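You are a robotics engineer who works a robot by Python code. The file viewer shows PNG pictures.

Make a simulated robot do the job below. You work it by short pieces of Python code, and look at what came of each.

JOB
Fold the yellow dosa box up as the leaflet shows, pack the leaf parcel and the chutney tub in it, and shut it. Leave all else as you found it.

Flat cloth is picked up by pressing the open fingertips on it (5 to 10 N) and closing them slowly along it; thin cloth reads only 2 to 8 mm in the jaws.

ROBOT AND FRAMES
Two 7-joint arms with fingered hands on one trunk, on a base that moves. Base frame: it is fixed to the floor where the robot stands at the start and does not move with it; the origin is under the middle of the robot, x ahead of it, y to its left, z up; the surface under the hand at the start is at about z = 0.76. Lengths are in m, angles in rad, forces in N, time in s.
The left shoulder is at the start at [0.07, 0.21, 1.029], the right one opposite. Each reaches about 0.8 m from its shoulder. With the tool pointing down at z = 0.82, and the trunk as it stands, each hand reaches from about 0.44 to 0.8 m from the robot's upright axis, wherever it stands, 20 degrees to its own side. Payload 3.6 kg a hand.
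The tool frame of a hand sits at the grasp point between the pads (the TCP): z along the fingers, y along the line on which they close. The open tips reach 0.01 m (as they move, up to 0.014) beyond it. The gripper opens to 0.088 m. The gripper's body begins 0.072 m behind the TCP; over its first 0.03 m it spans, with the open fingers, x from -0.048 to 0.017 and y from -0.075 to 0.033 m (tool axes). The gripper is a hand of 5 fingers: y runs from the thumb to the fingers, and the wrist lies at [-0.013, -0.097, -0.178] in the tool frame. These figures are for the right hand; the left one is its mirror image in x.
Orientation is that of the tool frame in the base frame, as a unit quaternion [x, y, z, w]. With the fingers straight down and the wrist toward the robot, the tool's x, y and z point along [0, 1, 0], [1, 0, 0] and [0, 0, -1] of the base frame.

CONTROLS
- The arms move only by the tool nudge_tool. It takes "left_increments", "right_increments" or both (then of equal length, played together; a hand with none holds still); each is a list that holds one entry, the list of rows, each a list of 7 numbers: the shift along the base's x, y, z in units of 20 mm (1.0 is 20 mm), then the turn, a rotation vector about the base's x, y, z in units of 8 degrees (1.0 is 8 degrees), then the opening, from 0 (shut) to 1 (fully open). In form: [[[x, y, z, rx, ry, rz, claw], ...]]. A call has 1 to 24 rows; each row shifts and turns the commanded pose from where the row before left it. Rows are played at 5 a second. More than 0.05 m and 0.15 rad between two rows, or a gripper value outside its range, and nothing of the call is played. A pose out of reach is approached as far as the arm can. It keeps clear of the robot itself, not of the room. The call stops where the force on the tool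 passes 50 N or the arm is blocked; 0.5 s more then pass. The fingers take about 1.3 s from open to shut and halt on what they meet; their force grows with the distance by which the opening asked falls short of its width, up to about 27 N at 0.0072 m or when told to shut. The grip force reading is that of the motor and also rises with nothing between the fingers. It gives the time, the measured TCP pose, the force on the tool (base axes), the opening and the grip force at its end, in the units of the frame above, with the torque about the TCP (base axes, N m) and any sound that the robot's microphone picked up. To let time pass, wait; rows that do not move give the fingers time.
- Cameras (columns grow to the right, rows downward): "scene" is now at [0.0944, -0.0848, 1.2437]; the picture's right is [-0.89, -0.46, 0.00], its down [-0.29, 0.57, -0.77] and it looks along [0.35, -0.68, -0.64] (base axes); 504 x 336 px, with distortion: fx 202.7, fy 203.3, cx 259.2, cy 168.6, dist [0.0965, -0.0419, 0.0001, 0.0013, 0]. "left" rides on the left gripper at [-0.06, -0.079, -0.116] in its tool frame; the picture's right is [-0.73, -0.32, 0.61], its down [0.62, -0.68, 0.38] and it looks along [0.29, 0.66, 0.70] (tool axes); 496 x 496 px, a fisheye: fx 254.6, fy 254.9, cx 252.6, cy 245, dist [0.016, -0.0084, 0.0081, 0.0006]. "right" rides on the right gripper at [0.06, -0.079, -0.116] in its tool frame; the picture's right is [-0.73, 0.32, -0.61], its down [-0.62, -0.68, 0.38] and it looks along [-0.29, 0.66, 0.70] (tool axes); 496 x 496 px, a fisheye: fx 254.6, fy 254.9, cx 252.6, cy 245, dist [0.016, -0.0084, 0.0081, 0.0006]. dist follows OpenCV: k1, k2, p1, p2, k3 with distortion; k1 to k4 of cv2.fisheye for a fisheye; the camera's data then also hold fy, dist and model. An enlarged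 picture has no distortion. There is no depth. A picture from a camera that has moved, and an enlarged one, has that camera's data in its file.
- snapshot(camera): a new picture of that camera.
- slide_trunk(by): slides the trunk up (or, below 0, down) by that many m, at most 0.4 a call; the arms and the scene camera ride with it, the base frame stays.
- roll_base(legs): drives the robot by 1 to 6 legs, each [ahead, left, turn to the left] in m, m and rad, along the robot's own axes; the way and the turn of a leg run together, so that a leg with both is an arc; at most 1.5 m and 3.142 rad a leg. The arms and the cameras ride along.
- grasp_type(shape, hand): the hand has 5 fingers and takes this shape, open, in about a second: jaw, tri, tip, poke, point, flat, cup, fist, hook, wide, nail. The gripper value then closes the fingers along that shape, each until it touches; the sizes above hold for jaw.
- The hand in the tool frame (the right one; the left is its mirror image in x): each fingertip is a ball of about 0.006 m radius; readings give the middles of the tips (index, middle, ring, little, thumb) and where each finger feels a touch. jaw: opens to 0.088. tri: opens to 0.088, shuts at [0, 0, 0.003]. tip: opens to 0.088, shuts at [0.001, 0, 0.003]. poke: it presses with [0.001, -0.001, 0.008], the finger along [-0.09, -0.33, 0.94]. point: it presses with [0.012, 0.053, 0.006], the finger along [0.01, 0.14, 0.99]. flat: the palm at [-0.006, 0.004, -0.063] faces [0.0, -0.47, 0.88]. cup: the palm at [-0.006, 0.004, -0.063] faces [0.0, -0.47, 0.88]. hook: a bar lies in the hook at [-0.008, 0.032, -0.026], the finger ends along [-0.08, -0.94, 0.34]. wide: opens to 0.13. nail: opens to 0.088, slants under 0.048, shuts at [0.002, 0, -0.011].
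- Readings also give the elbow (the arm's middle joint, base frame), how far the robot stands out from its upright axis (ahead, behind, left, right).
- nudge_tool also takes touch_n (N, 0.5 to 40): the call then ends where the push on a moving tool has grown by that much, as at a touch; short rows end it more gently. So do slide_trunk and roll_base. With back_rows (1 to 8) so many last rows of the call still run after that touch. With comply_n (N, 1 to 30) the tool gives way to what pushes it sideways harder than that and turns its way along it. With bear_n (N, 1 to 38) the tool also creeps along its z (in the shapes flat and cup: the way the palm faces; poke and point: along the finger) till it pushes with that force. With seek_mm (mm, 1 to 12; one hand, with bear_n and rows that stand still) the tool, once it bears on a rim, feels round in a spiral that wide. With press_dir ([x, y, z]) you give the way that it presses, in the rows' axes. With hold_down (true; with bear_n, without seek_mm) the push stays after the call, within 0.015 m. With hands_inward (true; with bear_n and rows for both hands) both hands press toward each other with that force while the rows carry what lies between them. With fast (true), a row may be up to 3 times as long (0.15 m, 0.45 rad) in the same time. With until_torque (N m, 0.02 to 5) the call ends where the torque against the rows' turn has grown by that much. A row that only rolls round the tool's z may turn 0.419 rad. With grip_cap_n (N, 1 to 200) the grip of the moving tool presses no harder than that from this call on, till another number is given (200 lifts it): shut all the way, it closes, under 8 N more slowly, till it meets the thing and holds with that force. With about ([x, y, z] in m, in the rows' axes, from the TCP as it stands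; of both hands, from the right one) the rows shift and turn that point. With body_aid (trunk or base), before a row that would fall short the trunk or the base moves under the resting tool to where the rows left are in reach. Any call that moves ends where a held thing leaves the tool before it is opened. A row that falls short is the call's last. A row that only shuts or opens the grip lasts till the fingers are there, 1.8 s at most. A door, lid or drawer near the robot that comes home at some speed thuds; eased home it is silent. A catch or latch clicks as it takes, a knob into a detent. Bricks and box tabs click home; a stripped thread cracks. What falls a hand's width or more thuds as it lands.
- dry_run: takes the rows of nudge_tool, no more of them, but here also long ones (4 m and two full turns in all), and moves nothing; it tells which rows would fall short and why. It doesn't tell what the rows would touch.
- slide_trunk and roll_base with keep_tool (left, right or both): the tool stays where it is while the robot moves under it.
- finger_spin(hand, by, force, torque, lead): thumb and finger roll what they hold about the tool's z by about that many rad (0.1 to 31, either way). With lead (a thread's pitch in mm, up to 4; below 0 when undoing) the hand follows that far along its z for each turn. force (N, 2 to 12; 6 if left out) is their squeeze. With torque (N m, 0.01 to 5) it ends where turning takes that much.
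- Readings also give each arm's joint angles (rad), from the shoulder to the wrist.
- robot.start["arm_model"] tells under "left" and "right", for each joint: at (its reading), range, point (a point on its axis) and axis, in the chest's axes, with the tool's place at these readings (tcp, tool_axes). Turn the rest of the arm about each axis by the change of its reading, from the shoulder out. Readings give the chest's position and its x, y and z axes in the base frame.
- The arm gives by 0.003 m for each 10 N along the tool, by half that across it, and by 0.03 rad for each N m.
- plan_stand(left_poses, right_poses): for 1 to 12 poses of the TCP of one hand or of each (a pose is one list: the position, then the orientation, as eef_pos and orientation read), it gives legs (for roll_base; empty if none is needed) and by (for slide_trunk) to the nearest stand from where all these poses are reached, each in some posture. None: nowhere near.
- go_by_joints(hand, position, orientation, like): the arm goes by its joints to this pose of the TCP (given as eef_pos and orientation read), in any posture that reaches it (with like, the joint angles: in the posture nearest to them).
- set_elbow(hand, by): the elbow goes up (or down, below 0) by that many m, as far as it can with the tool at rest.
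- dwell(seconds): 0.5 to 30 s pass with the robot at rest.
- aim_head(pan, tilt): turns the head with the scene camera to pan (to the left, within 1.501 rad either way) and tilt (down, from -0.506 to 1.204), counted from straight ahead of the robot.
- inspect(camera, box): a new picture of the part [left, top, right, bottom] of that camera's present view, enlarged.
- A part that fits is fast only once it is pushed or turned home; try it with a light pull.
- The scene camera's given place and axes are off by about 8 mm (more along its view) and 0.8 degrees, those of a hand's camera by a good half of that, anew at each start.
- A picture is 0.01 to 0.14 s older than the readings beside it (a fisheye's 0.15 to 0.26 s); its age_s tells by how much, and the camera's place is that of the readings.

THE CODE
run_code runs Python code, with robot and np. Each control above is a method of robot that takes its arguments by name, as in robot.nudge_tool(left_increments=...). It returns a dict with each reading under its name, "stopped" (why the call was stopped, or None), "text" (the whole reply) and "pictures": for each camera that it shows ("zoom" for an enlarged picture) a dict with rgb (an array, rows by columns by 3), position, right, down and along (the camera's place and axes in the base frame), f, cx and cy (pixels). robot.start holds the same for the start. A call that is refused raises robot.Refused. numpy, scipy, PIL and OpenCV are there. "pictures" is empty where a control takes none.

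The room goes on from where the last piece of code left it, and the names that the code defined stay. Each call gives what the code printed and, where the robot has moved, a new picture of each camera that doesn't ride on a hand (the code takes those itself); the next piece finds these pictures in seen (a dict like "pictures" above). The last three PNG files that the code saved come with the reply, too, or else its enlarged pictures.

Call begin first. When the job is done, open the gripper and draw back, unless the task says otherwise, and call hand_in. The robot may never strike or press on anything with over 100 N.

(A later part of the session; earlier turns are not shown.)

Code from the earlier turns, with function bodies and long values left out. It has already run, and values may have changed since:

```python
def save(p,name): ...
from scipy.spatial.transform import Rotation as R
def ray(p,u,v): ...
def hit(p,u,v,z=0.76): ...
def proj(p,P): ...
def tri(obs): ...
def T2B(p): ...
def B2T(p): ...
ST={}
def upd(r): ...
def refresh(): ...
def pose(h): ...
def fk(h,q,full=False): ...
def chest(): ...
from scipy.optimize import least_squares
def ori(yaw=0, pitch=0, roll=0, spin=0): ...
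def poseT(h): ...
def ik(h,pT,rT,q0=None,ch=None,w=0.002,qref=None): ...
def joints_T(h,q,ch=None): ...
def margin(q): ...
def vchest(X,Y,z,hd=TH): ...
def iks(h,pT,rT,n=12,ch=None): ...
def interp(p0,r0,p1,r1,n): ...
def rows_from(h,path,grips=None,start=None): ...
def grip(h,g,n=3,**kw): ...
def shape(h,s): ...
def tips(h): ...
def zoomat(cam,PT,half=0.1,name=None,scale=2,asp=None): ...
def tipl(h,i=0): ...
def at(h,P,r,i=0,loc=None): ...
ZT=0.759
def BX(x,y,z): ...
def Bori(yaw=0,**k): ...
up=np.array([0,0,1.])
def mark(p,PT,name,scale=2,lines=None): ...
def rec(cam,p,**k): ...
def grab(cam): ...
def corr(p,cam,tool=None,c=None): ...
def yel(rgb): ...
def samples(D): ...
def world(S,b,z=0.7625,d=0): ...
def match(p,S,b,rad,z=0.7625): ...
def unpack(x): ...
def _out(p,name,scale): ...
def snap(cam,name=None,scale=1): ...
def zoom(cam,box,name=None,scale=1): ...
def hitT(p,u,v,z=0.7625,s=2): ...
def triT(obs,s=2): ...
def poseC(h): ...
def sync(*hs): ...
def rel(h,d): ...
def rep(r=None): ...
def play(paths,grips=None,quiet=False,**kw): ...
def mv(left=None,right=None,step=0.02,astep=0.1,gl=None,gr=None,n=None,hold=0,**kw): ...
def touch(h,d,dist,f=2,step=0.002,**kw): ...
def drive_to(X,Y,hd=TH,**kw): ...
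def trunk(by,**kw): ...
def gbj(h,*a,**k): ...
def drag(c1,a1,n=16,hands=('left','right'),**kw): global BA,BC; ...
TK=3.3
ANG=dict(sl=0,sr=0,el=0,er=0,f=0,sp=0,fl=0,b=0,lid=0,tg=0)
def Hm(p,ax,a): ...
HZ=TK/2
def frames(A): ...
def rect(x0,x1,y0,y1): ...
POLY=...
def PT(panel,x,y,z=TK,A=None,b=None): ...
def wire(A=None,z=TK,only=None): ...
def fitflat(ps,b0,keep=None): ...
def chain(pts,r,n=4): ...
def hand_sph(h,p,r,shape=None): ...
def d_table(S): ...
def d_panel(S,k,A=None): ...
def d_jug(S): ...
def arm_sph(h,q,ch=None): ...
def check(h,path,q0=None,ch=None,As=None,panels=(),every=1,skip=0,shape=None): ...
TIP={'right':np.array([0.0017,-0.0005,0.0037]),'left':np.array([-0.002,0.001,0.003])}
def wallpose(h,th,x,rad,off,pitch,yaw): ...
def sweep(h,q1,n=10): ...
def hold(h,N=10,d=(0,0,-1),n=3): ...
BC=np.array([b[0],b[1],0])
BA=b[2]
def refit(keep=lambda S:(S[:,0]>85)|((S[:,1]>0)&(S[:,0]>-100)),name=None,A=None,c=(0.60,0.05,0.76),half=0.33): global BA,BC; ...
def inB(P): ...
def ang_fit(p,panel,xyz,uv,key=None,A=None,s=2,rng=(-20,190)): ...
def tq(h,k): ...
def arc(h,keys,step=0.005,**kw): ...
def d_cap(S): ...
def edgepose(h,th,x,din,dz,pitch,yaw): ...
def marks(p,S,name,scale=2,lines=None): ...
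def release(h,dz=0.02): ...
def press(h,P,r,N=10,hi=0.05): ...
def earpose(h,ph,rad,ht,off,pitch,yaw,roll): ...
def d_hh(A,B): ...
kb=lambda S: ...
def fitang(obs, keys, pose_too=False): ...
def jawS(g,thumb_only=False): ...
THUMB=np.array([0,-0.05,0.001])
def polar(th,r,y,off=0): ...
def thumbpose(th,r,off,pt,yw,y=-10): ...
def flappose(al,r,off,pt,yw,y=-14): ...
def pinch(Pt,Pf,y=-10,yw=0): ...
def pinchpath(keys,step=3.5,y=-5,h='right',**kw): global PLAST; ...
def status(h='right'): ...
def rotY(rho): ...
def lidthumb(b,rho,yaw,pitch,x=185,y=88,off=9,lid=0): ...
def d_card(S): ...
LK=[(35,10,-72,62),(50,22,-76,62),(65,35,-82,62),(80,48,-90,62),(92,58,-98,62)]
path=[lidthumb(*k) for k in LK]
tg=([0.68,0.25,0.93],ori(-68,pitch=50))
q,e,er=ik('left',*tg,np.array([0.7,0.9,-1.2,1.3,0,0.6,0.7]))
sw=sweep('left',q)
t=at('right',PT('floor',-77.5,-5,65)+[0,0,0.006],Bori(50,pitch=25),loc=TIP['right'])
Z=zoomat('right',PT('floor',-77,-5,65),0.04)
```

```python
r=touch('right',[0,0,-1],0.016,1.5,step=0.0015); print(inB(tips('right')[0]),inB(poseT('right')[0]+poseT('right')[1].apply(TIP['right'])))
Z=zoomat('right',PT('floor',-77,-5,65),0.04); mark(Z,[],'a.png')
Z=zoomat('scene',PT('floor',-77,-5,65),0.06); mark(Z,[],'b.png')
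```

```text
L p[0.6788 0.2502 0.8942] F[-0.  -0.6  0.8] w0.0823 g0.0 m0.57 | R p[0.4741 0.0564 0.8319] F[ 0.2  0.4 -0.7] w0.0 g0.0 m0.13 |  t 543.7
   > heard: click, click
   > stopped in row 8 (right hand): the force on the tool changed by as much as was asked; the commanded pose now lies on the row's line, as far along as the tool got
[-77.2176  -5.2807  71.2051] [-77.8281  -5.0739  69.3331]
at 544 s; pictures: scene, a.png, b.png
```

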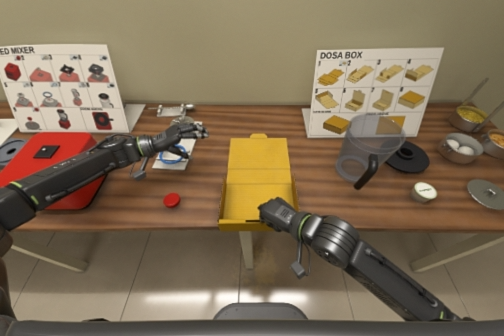

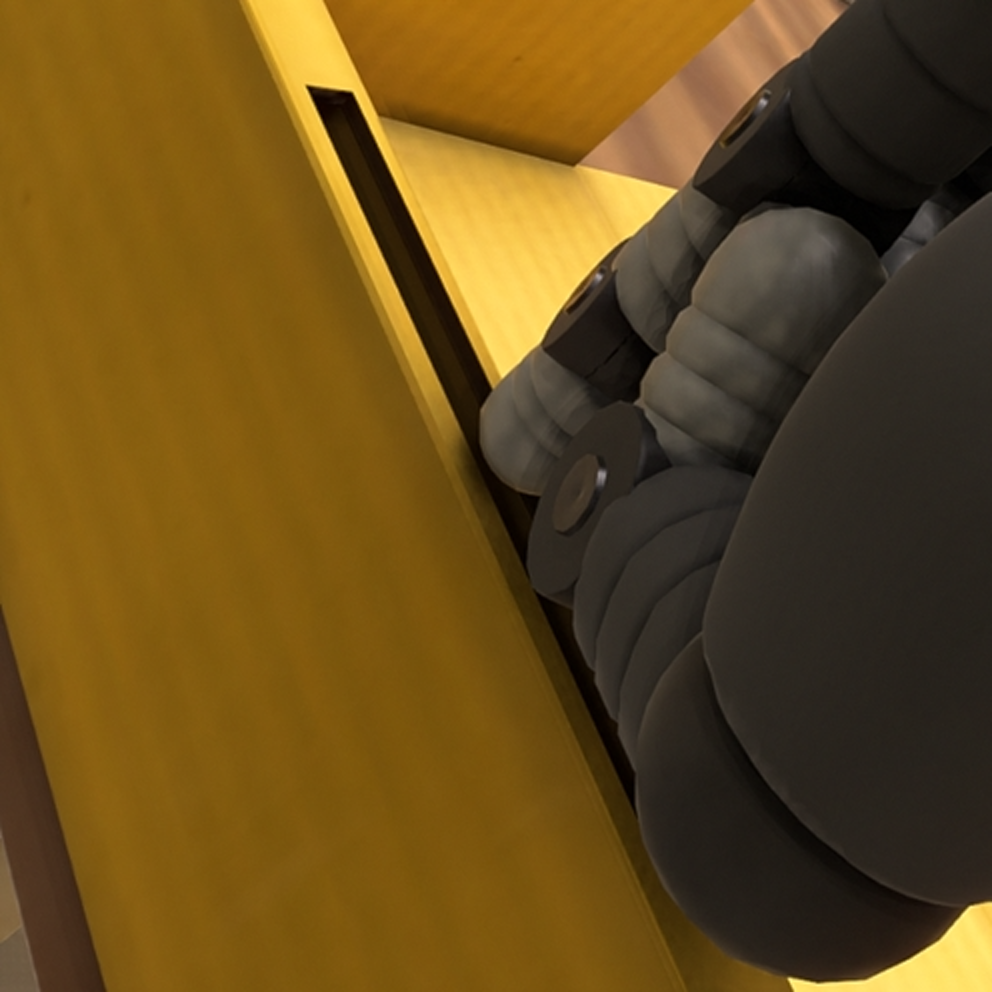

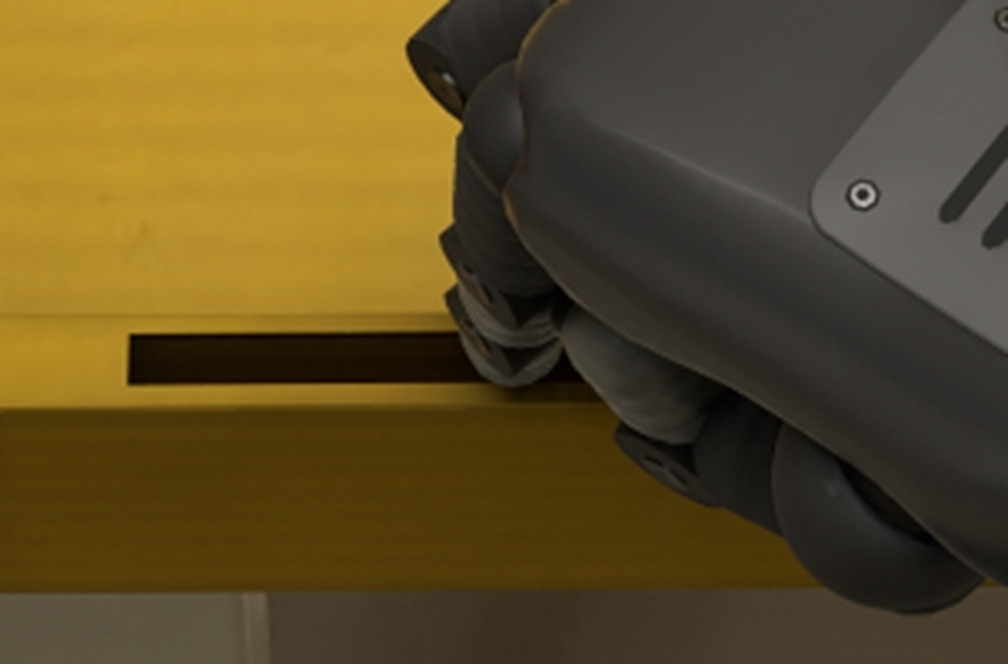

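```python
sync('right')
dn=[0,0,-1]
r=mv(right=rel('right',[-0.010,0,-0.002]),n=10,bear_n=3.5,hold_down=True,press_dir=dn,hold=1)
Z=zoomat('left',PT('floor',100,100,30),0.2); mark(Z,[],'a.png')
```

```text
L p[0.6784 0.2502 0.8946] F[ 0.4 -0.1 -0.5] w0.0823 g0.0 m0.57 | R p[0.4633 0.0565 0.8288] F[ 1.  -0.4  2.4] w0.0 g0.2 m0.11 |  t 546.6
   > right_still pressing with: 3.5
   > right_touch: [[-0.0016, 0.0025, 0.0076], -, -, -, -]
at 547 s; pictures: scene, a.png
```

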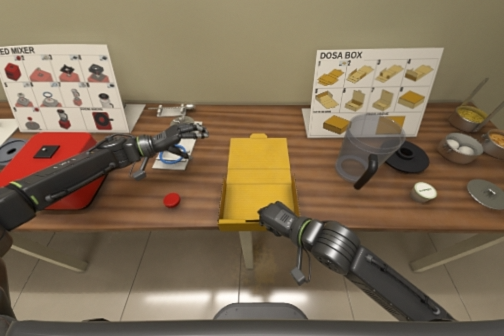

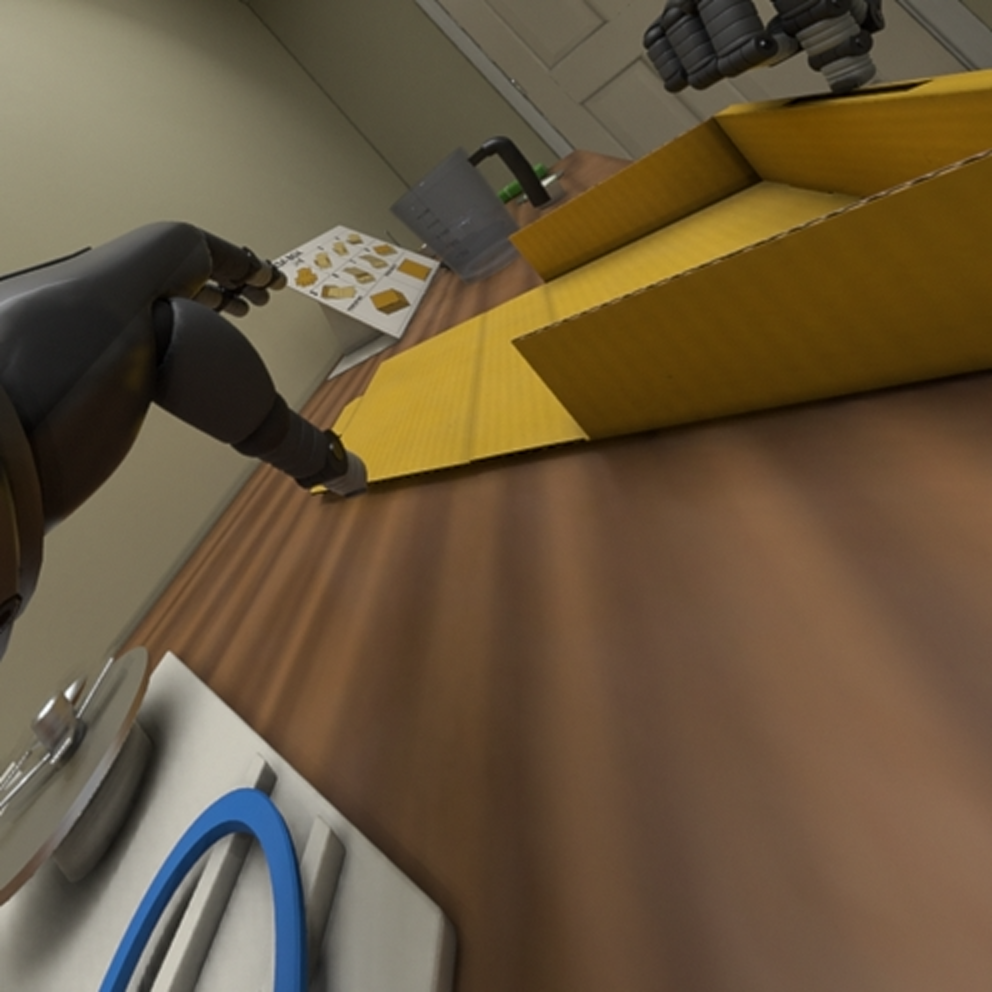

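```python
print(inB(tips('right')[0]))
r=mv(right=rel('right',[-0.014,0,-0.004]),n=12,bear_n=3.5,hold_down=True,press_dir=dn,hold=2)
print(inB(tips('right')[0]))
ZL=zoomat('left',PT('floor',100,100,30),0.2); mark(ZL,[],'a.png')
ZS=zoomat('scene',PT('floor',100,0,30),0.28); mark(ZS,[],'b.png')
```

```text
[-88.0322  -5.1533  68.1094]
L p[0.6785 0.2502 0.8945] F[ 0.9 -0.7  0.1] w0.0823 g0.1 m0.57 | R p[0.4493 0.0567 0.816 ] F[ 0.2  0.6 -0.5] w0.0 g0.1 m0.12 |  t 549.8
   > left_mean force [-0.06 -0.01  0.22]
   > right_mean force [-0.13  0.08  0.04]
   > right_still pressing with: 3.5
[-102.1745   -3.9596   54.2165]
at 550 s; pictures: scene, a.png, b.png
```

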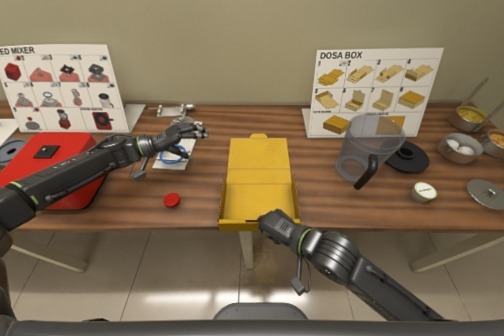

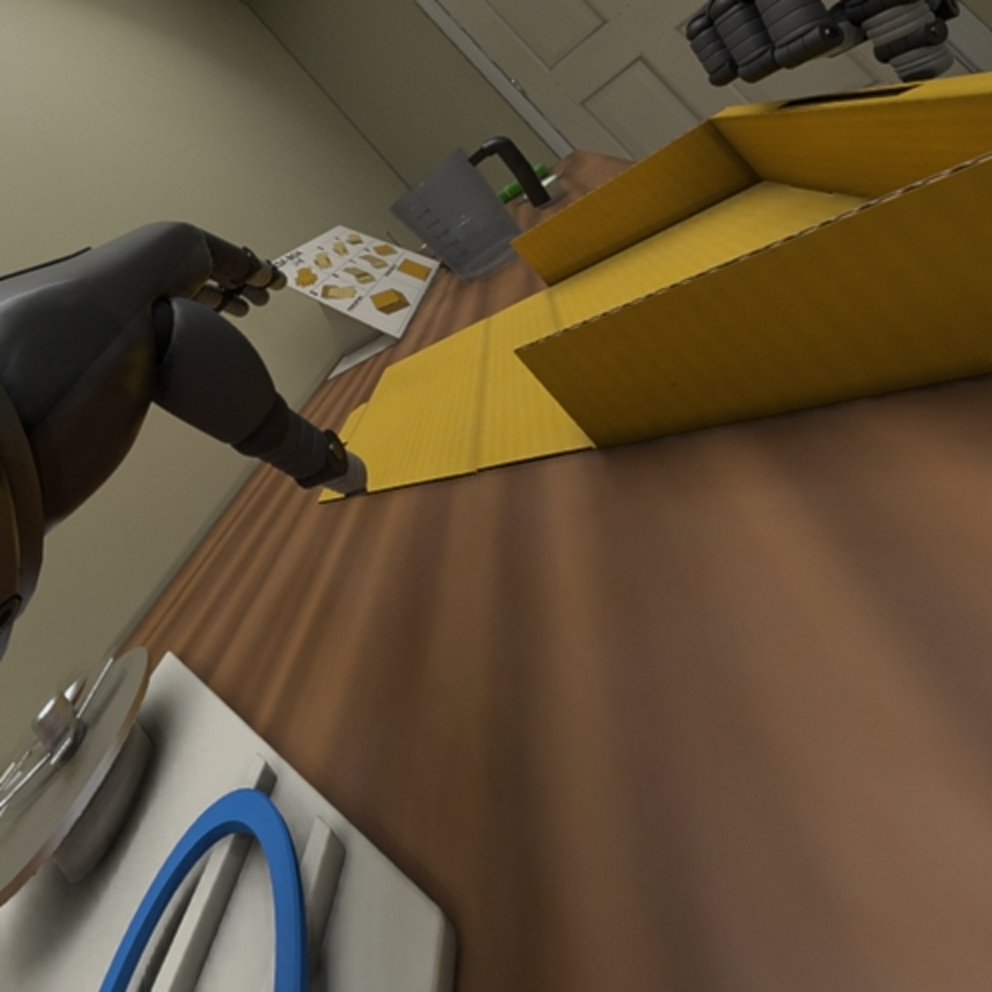

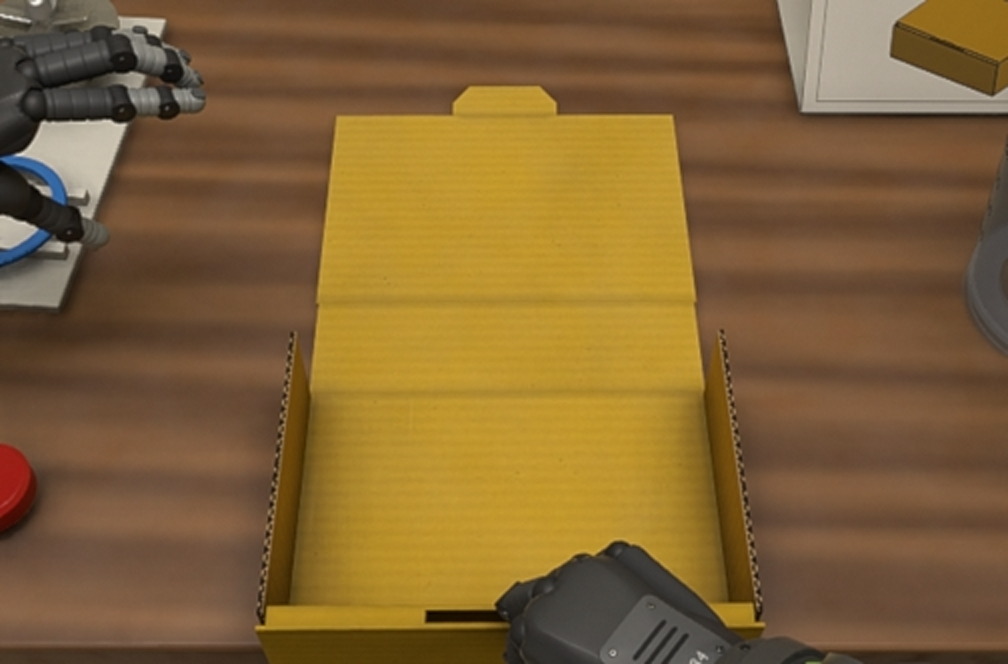

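```python
sync('right'); mv(right=rel('right',[-0.003,0,0.06]),step=0.01,quiet=True); mv(right=rel('right',[0.04,-0.02,0.02]),quiet=True)
shape('right','jaw'); grip('right',0.45)
refit(keep=lambda S:(S[:,0]>85))
def tiltpose(t,a):
    piv=np.array([0.486,0,ZT]); Rr=R.from_euler('y',-a,degrees=True); return (piv+Rr.apply(t[0]-piv),Rr*t[1])
for X,Y,zc in((0.124,0.06,1.145),(0.11,0.06,1.18)):
  ch=vchest(X,Y,zc)
  for roll in(0,20,35):
    t=(PT('floor',-77,5,38),Bori(0,pitch=10,roll=roll)); print(X,zc,roll)
    check('right',[(t[0]+0.05*up,t[1]),t,tiltpose(t,22)],None,ch)
```

```text
L p[0.6784 0.2502 0.8945] F[ 0.1 -0.5 -0.8] w0.0823 g0.0 m0.57 | R p[0.4484 0.058  0.8596] F[-0.7  0.4 -0.1] w0.0 g0.1 m0.00 |  t 552.0
   > right hand out of reach, approached as far as the arm can: row 6 (row 6: joint 4 at its end (1 is at the shoulder); short by 0.007 m and 0.0 rad)
fit [0.5511 0.0639 0.0065] 44 0.06130417745983986
0.124 1.145 0
0 [0.474 0.068 0.847] e0,0.00 m0.02 tab87(21) jug232  [-0.3 -0.2 -0.7  2.3 -0.8 -1.4  0.3]
1 [0.474 0.068 0.797] e0,0.00 m0.17 tab37(21) jug232  [-0.4 -0.2 -0.7  2.2 -0.7 -1.2  0.4]
2 [0.461 0.068 0.79 ] e0,0.00 m0.38 tab48(21) jug242  [-0.5  0.1 -0.8  2.1 -1.2 -0.9  1. ]
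0.124 1.145 20
0 [0.474 0.068 0.847] e0,0.00 m0.05 tab82(30) jug217  [-0.2  0.1 -0.7  2.4 -0.4 -1.4  0.7]
1 [0.474 0.068 0.797] e0,0.00 m0.21 tab32(30) jug217  [-0.3  0.1 -0.7  2.3 -0.4 -1.2  0.8]
2 [0.461 0.068 0.79 ] e0,0.00 m0.31 tab43(30) jug229  [-0.5  0.2 -0.7  2.2 -0.9 -0.6  1.1]
0.124 1.145 35
0 [0.474 0.068 0.847] e0,0.00 m0.08 tab75(30) jug209  [-0.4  0.1 -0.5  2.4 -0.1 -1.1  0.7]
1 [0.474 0.068 0.797] e0,0.00 m0.21 tab25(30) jug209  [-0.4  0.1 -0.5  2.3 -0.1 -0.9  0.7]
2 [0.461 0.068 0.79 ] e0,0.00 m0.33 tab37(30) jug219  [-0.6  0.1 -0.5  2.2 -0.3 -0.3  0.7]
0.11 1.18 0
0 [0.474 0.068 0.847] e0,0.00 m0.02 tab87(21) jug232  [-0.2 -0.1 -0.7  2.2 -0.7 -1.4  0.5]
1 [0.474 0.068 0.797] e0,0.00 m0.17 tab37(21) jug232  [-0.3 -0.  -0.7  2.1 -0.7 -1.2  0.6]
2 [0.461 0.068 0.79 ] e0,0.00 m0.44 tab48(21) jug242  [-0.3  0.1 -0.9  2.  -1.2 -1.   1.1]
0.11 1.18 20
0 [0.474 0.068 0.847] e0,0.00 m0.19 tab82(30) jug217  [-0.2  0.1 -0.7  2.3 -0.3 -1.2  0.7]
1 [0.474 0.068 0.797] e0,0.00 m0.34 tab32(30) jug217  [-0.3  0.1 -0.6  2.2 -0.3 -1.   0.8]
2 [0.461 0.068 0.79 ] e0,0.00 m0.38 tab43(30) jug229  [-0.6 -0.  -0.5  2.1 -0.8 -0.4  0.9]
0.11 1.18 35
0 [0.474 0.068 0.847] e0,0.00 m0.20 tab75(30) jug209  [-0.4  0.1 -0.5  2.3 -0.1 -1.   0.7]
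1 [0.474 0.068 0.797] e0,0.00 m0.35 tab25(30) jug209  [-0.4  0.1 -0.5  2.2 -0.  -0.8  0.7]
2 [0.461 0.068 0.79 ] e0,0.00 m0.47 tab37(30) jug219  [-0.6  0.1 -0.4  2.  -0.2 -0.2  0.6]
at 556 s; pictures: scene, 619_zoom.png
```

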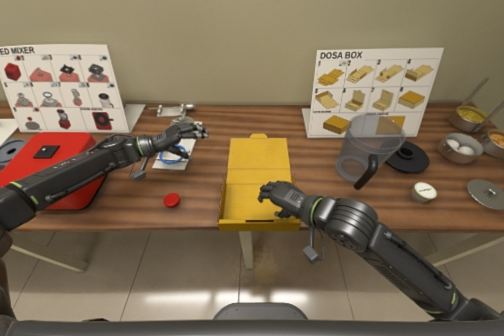

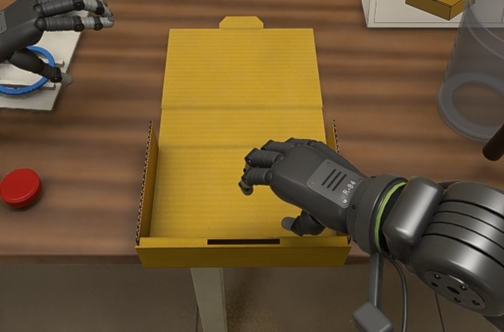

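```python
trunk(0.025); sync()
tp=(PT('floor',-77,8,38),Bori(0,pitch=6,roll=28))
mv(right=(tp[0]+[0.005,-0.02,0.065],tp[1]),step=0.015)
mv(right=tp,step=0.008,touch_n=4)
r=grip('right',0,n=4,grip_cap_n=22); rep(r); status()
tp=poseC('right')
arc('right',[tiltpose(tp,a) for a in(3,6,10)],step=0.003)
ZL=zoomat('left',PT('floor',100,100,30),0.2); mark(ZL,[],'a.png')
```

```text
L p[0.6794 0.2514 0.9195] F[0.1 0.6 0.6] w0.0823 g0.1 m0.57 | R p[0.4803 0.0522 0.8618] F[-1.   0.6  0. ] w0.0394 g0.0 m0.08 |  t 559.9
L p[0.6794 0.2514 0.9195] F[ 0.4  0.3 -0.3] w0.0823 g0.0 m0.57 | R p[0.4744 0.0708 0.797 ] F[-0.8  0.  -0.6] w0.0394 g0.0 m0.27 |  t 563.1
L p[0.6794 0.2514 0.9196] F[ 0.   0.3 -0.1] w0.0823 g0.1 m0.57 | R p[0.4742 0.0706 0.7968] F[-0.5  0.5  0.4] w0.0012 g22.4 m0.27 |  t 565.4
   > left_mean force [-0.03  0.01  0.19]
   > right_mean force [ 0.07 -0.15  0.15]
   > right_touch: [[0.0063, 0.0021, 0.0032], [-0.0079, 0.0005, 0.0027], [-0.0226, 0.0016, -0.0008], [-0.0347, -0.0001, -0.0105], [0.0011, -0.0091, 0.0033]]
[[-71.3, 13.8, 36.5], [-71.3, 1.6, 32.0], [-71.4, -13.5, 29.3], [-74.6, -29.6, 29.5], [-89.7, 10.0, 34.6]] 0.0012
L p[0.68   0.25   0.9211] F[ 0.1  0.1 -0.5] w0.0823 g0.1 m0.57 | R p[0.4676 0.0705 0.7934] F[-0.6  0.5  0.1] w0.0005 g21.9 m0.30 |  t 566.8
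   > left_mean force [-0.05  0.07 -0.05]
   > right_mean force [ 0.24 -0.13  0.87]
   > right_touch: [[0.0054, 0.0029, 0.0034], [-0.0069, 0.0011, 0.0031], [-0.0225, -0.0004, -0.0021], [-0.0347, -0.0017, -0.0115], [0.0014, -0.0092, 0.0024]]
at 567 s; pictures: scene, a.png
```

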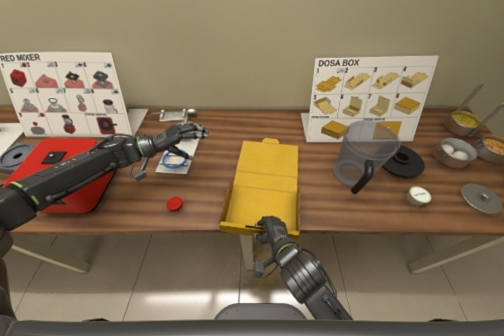

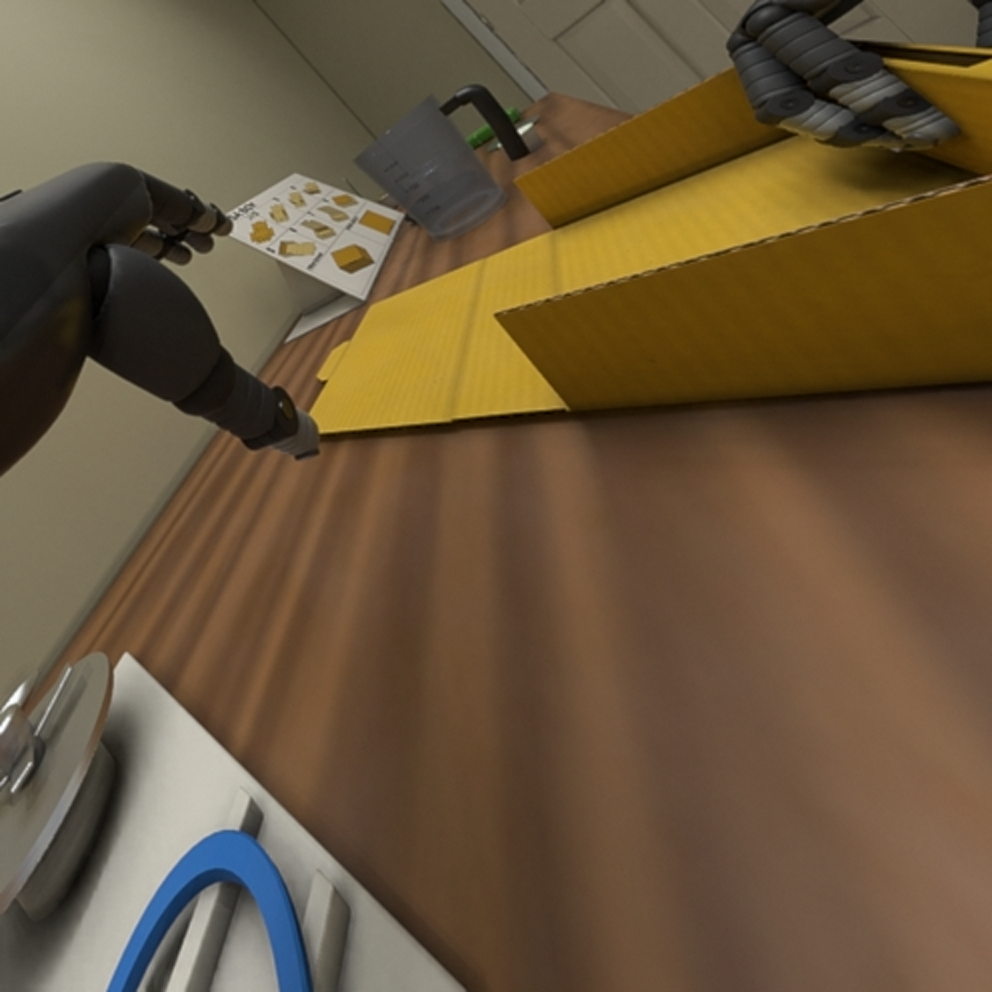

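```python
arc('right',[tiltpose(tp,a) for a in(14,18,22)],step=0.003)
ZL=zoomat('left',PT('floor',100,100,30),0.2); mark(ZL,[],'a.png')
ZS=zoomat('scene',PT('floor',80,0,50),0.30); mark(ZS,[],'b.png')
```

```text
L p[0.6797 0.2501 0.9213] F[-0.2 -0.2 -0.2] w0.0823 g0.0 m0.57 | R p[0.4612 0.0715 0.7898] F[0.9 1.4 0.3] w0.0001 g22.3 m0.37 |  t 568.4
   > left_mean force [0.18 0.48 0.15]
   > right_mean force [ 0.2  -0.21  0.47]
   > right_touch: [[0.0067, 0.0037, 0.0036], [-0.0093, 0.0012, 0.0039], [-0.0211, -0.0013, -0.0023], [-0.0352, -0.0008, -0.011], [0.0001, -0.0091, 0.0032]]
at 568 s; pictures: scene, a.png, b.png
```

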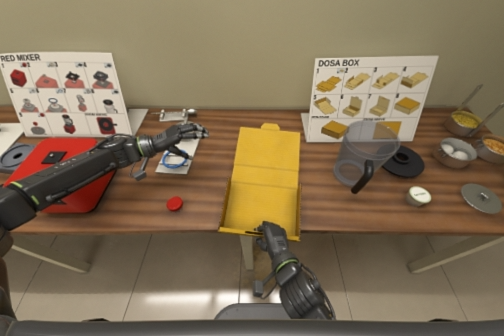

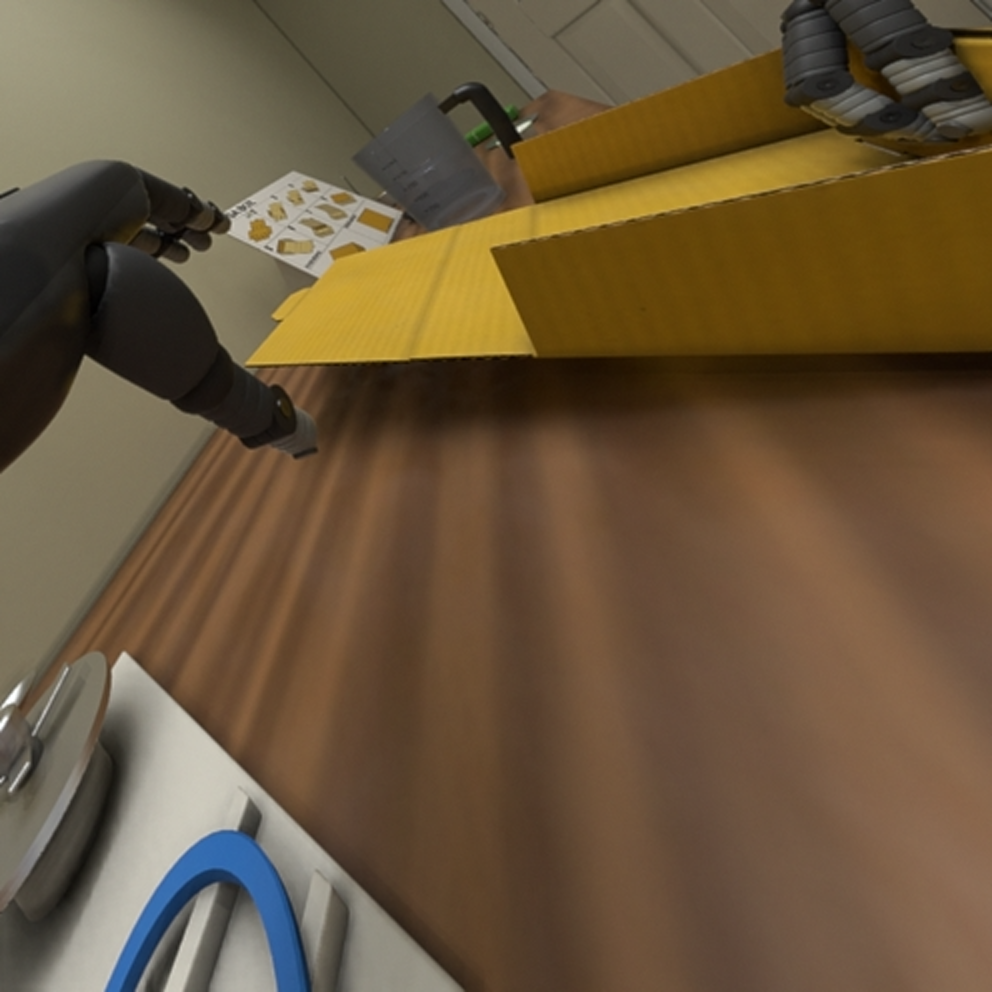

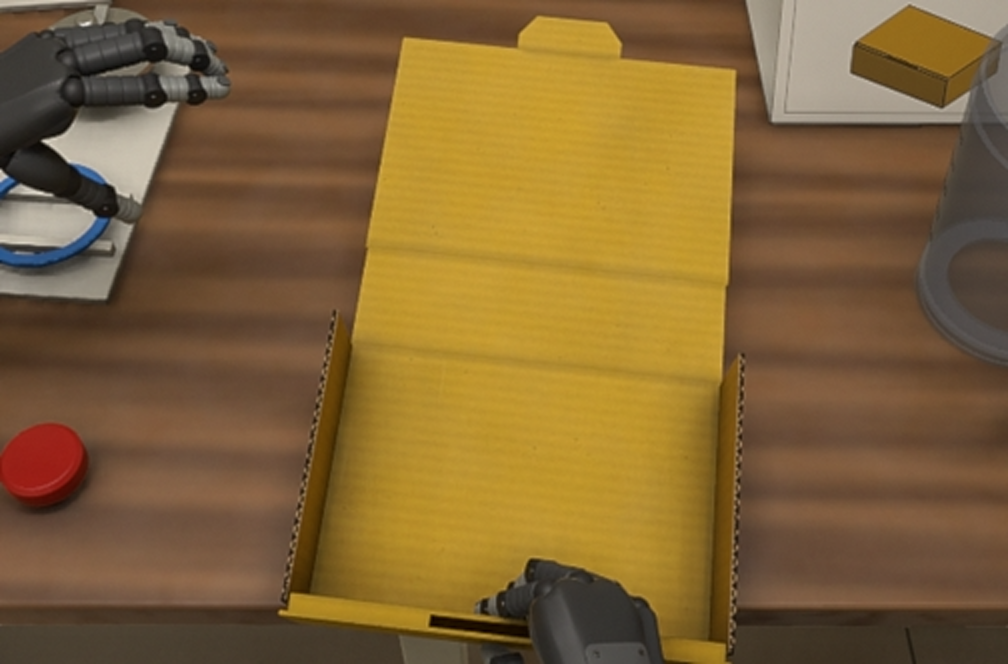

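```python
BT=np.zeros(3)  # z offset, tilt (rad, rear up), roll
def BR(a=None,t=None):
    t=BT if t is None else t
    return R.from_euler('z',BA if a is None else a)*R.from_euler('y',-t[1])*R.from_euler('x',t[2])
def BX(x,y,z): return BC+[0,0,ZT+BT[0]]+BR().apply([x,y,z])
def inB(P): return BR().inv().apply(np.array(P)-BC-[0,0,ZT+BT[0]])*1000
def d_panel(S,k,A=None):
    F=frames(dict(ANG,**(A or {})))[k]; loc=inB(S[:,:3])
    loc=(np.linalg.inv(F)@np.c_[loc,np.ones(len(loc))].T).T[:,:3]; P=np.array(POLY[k][0]); lo=np.r_[P.min(0),0]; hi=np.r_[P.max(0),TK]
    return np.linalg.norm(np.maximum(0,np.maximum(lo-loc,loc-hi)),axis=1)/1000-S[:,3]
def fit6(obs,keys=(),flat=False):
    global BC,BA,BT
    def setx(x):
        global BC,BA,BT
        BC=np.array([x[0],x[1],0])/1000; BA=x[2]/100; BT=np.zeros(3) if flat else np.array([x[3]/1000,x[4]/100,x[5]/100]); ANG.update(dict(zip(keys,[float(v) for v in x[6:]])))
    def f(x):
        setx(x); return np.concatenate([(proj(p,T2B(PT(k,*xyz)))[0]+.5)*2-.5-uv for p,k,xyz,uv in obs]+[1e-3*(x-x0)])
    x0=np.r_[BC[:2]*1000,BA*100,BT*[1000,100,100],[ANG[k] for k in keys]]
    s=least_squares(f,x0,diff_step=1e-4,x_scale=1.0,jac=lambda x:np.array([(f(x+np.eye(len(x))[i]*0.01)-f(x))/0.01 for i in range(len(x))]).T); e=f(s.x)
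    print('box',np.round(BC[:2],4),'yaw',round(np.degrees(BA),1),'z',round(BT[0]*1000,1),'tilt,roll',np.round(np.degrees(BT[1:]),1),{k:round(ANG[k],1) for k in keys},'err',np.round(np.linalg.norm(e[:2*len(obs)].reshape(-1,2),axis=1),1))
fit6([(ZS,'lid',(301.7,112.8,TK),(403,38)),(ZS,'lid',(301.7,-112.8,TK),(736,70)),(ZS,'lid',(143,112.8,TK),(366,247)),(ZS,'lid',(143,-112.8,TK),(728,285)),(ZS,'sl',(78,173.7,HZ),(335,311)),(ZS,'sr',(78,-173.7,HZ),(742,355)),(ZS,'f',(-143,113,0),(279,613)),
 (ZL,'lid',(301.7,112.8,TK),(246,364)),(ZL,'lid',(143,112.8,TK),(410,359)),(ZL,'sl',(78,173.7,0),(491,248)),(ZL,'sr',(78,-173.7,TK),(511,144))],('b','lid'))
print(PT('lid',185,112.8,0),PT('lid',185,88,-9))
```

```text
box [0.5414 0.0565] yaw -6.7 z 17.2 tilt,roll [15.9  1.5] {'b': -4.1, 'lid': 1.7} err [0.9 0.3 1.2 0.6 1.6 1.3 1.6 1.7 1.1 0.5 0.6]
[0.7321 0.1476 0.8233] [0.7314 0.123  0.8139]
at 568 s; pictures: none, as the robot has not moved
```

```python
t1=tiltpose(tp,26); t1=(t1[0]+[0,0,0.001],R.from_euler('z',6,degrees=True)*t1[1])
arc('right',[t1],step=0.003)
ZL=zoomat('left',[0.65,0.16,0.80],0.2); mark(ZL,[],'a.png')
ZS=zoomat('scene',[0.63,0.06,0.82],0.30); mark(ZS,[],'b.png')
```

```text
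L p[0.6797 0.25   0.9213] F[-0.4 -0.1  0.1] w0.0823 g0.0 m0.57 | R p[0.4605 0.0697 0.7897] F[0.  0.8 0.3] w0.0001 g22.1 m0.39 |  t 569.5
   > left_mean force [-0.05  0.46  0.46]
   > right_mean force [-0.04  0.21  0.39]
   > right_touch: [[0.0063, 0.0026, 0.0046], [-0.0097, 0.0014, 0.0039], [-0.0216, 0.0001, -0.0026], [-0.0348, -0.0009, -0.011], [-0.0002, -0.0096, 0.0025]]
at 570 s; pictures: scene, a.png, b.png
```

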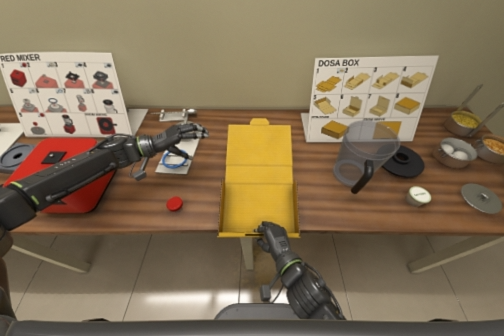

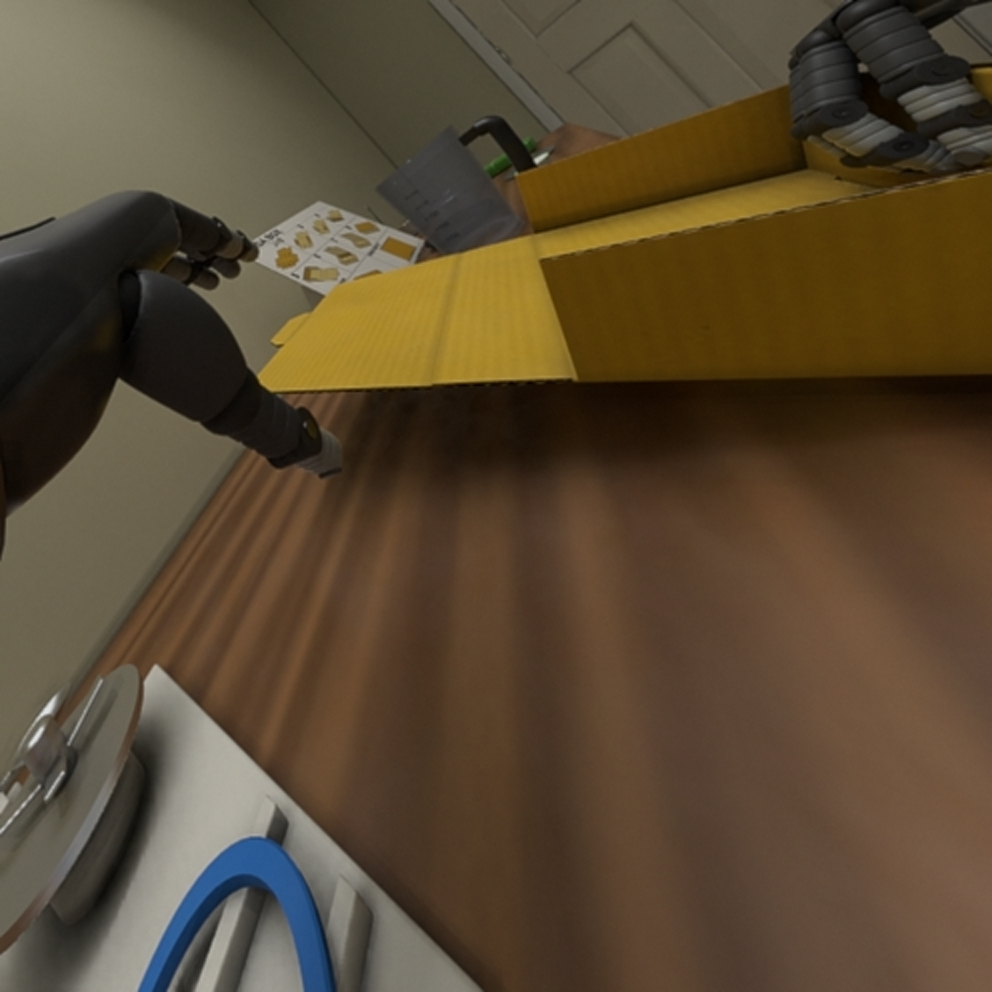

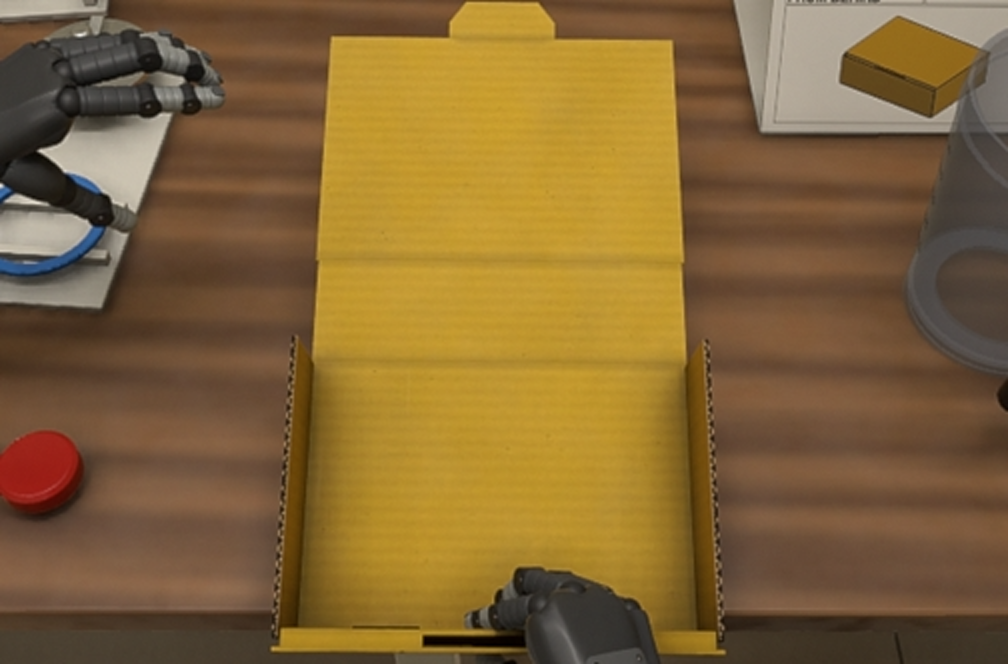

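```python
fit6([(ZS,'lid',(301.7,112.8,TK),(331,37)),(ZS,'lid',(301.7,-112.8,TK),(673,41)),(ZS,'lid',(143,112.8,TK),(316,261)),(ZS,'lid',(143,-112.8,TK),(684,264)),(ZS,'sl',(78,173.7,HZ),(294,336)),(ZS,'sr',(78,-173.7,HZ),(707,340)),(ZS,'f',(-143,113,0),(272,648)),
 (ZL,'lid',(143,112.8,TK),(433,384)),(ZL,'sl',(78,173.7,0),(539,259)),(ZL,'sr',(78,-173.7,TK),(515,173))],('b','lid'))
print(PT('lid',185,112.8,0))
oL=ori(-70,pitch=56)
tA=at('left',PT('lid',185,135,-22),oL,loc=THUMB); tB=at('left',PT('lid',185,86,-22),oL,loc=THUMB)
print([int(d_card(hand_sph('left',*t)).min()*1000) for t in(tA,tB)],[int(d_cap(hand_sph('left',*t)).min()*1000) for t in(tA,tB)])
check('left',[tA,tB],panels=('lid','b','sl'))
```

```text
box [0.5413 0.0643] yaw -0.4 z 23.2 tilt,roll [19.4  0.3] {'b': -3.8, 'lid': 2.0} err [0.8 0.8 1.1 0.8 1.7 1.5 2.9 1.6 1.  1.6]
[0.7181 0.1758 0.8387]
[43, 43] [58, 70]
0 [0.734 0.173 0.86 ] e0,0.00 m0.37 tab52(0) jug335 lid:24(0) b:46(1) sl:99(68) [ 0.9  0.6 -1.3  0.8 -0.   1.   1. ]
1 [0.734 0.124 0.86 ] e0,0.00 m0.49 tab52(0) jug287 lid:-7(6) b:26(6) sl:51(68) [ 0.9  0.5 -1.3  0.9 -0.   0.9  1. ]
at 570 s; pictures: none, as the robot has not moved
```

```python
mv(left=(tA[0]+[0,0.005,0.03],tA[1]),step=0.012,quiet=True); mv(left=tA,step=0.01,quiet=True); mv(left=tB,step=0.006,hold=2)
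ZL=zoomat('left',tips('left')[4],0.12); mark(ZL,[],'a.png')
Rz=R.from_euler('z',6,degrees=True)
arc('right',[(tiltpose(tp,a)[0]+[0,0,0.0005],Rz*tiltpose(tp,a)[1]) for a in(20,14,8)],step=0.003)
ZL=zoomat('left',[0.65,0.16,0.80],0.2); mark(ZL,[],'b.png')
ZS=zoomat('scene',[0.63,0.06,0.82],0.30); mark(ZS,[],'c.png')
```

```text
L p[0.7347 0.124  0.8608] F[-0.2  0.2  0.3] w0.0808 g0.0 m0.49 | R p[0.4593 0.0703 0.7895] F[-0.2 -0.4 -0.7] w0.0002 g21.5 m0.39 |  t 575.3
   > left_mean force [0.18 0.65 0.02]
   > left_touch: [-, -, -, -, [-0.0051, -0.0375, -0.0292]]
   > right_mean force [-0.27 -0.57 -0.33]
   > right_touch: [[0.0058, 0.0029, 0.0035], [-0.0093, -0.0005, 0.003], [-0.0216, -0.0011, -0.0018], -, [-0.0008, -0.0101, 0.002]]
L p[0.7346 0.124  0.8608] F[ 0.6  0.4 -0.7] w0.0778 g0.1 m0.49 | R p[0.4701 0.0712 0.7949] F[-0.4 -1.2  0.6] w0.0001 g21.7 m0.28 |  t 577.9
   > left_mean force [ 1.05  1.01 -0.87]
   > left_touch: [-, -, -, -, [-0.0048, -0.0379, -0.0289]]
   > right_mean force [-0.98 -0.56  0.01]
   > right_touch: [[0.0052, -0.0002, 0.0032], [-0.0088, -0.0011, 0.0021], [-0.0232, -0.0022, 0.0003], -, [-0.0024, -0.0121, 0.0022]]
at 579 s; pictures: scene, a.png, b.png, c.png
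```

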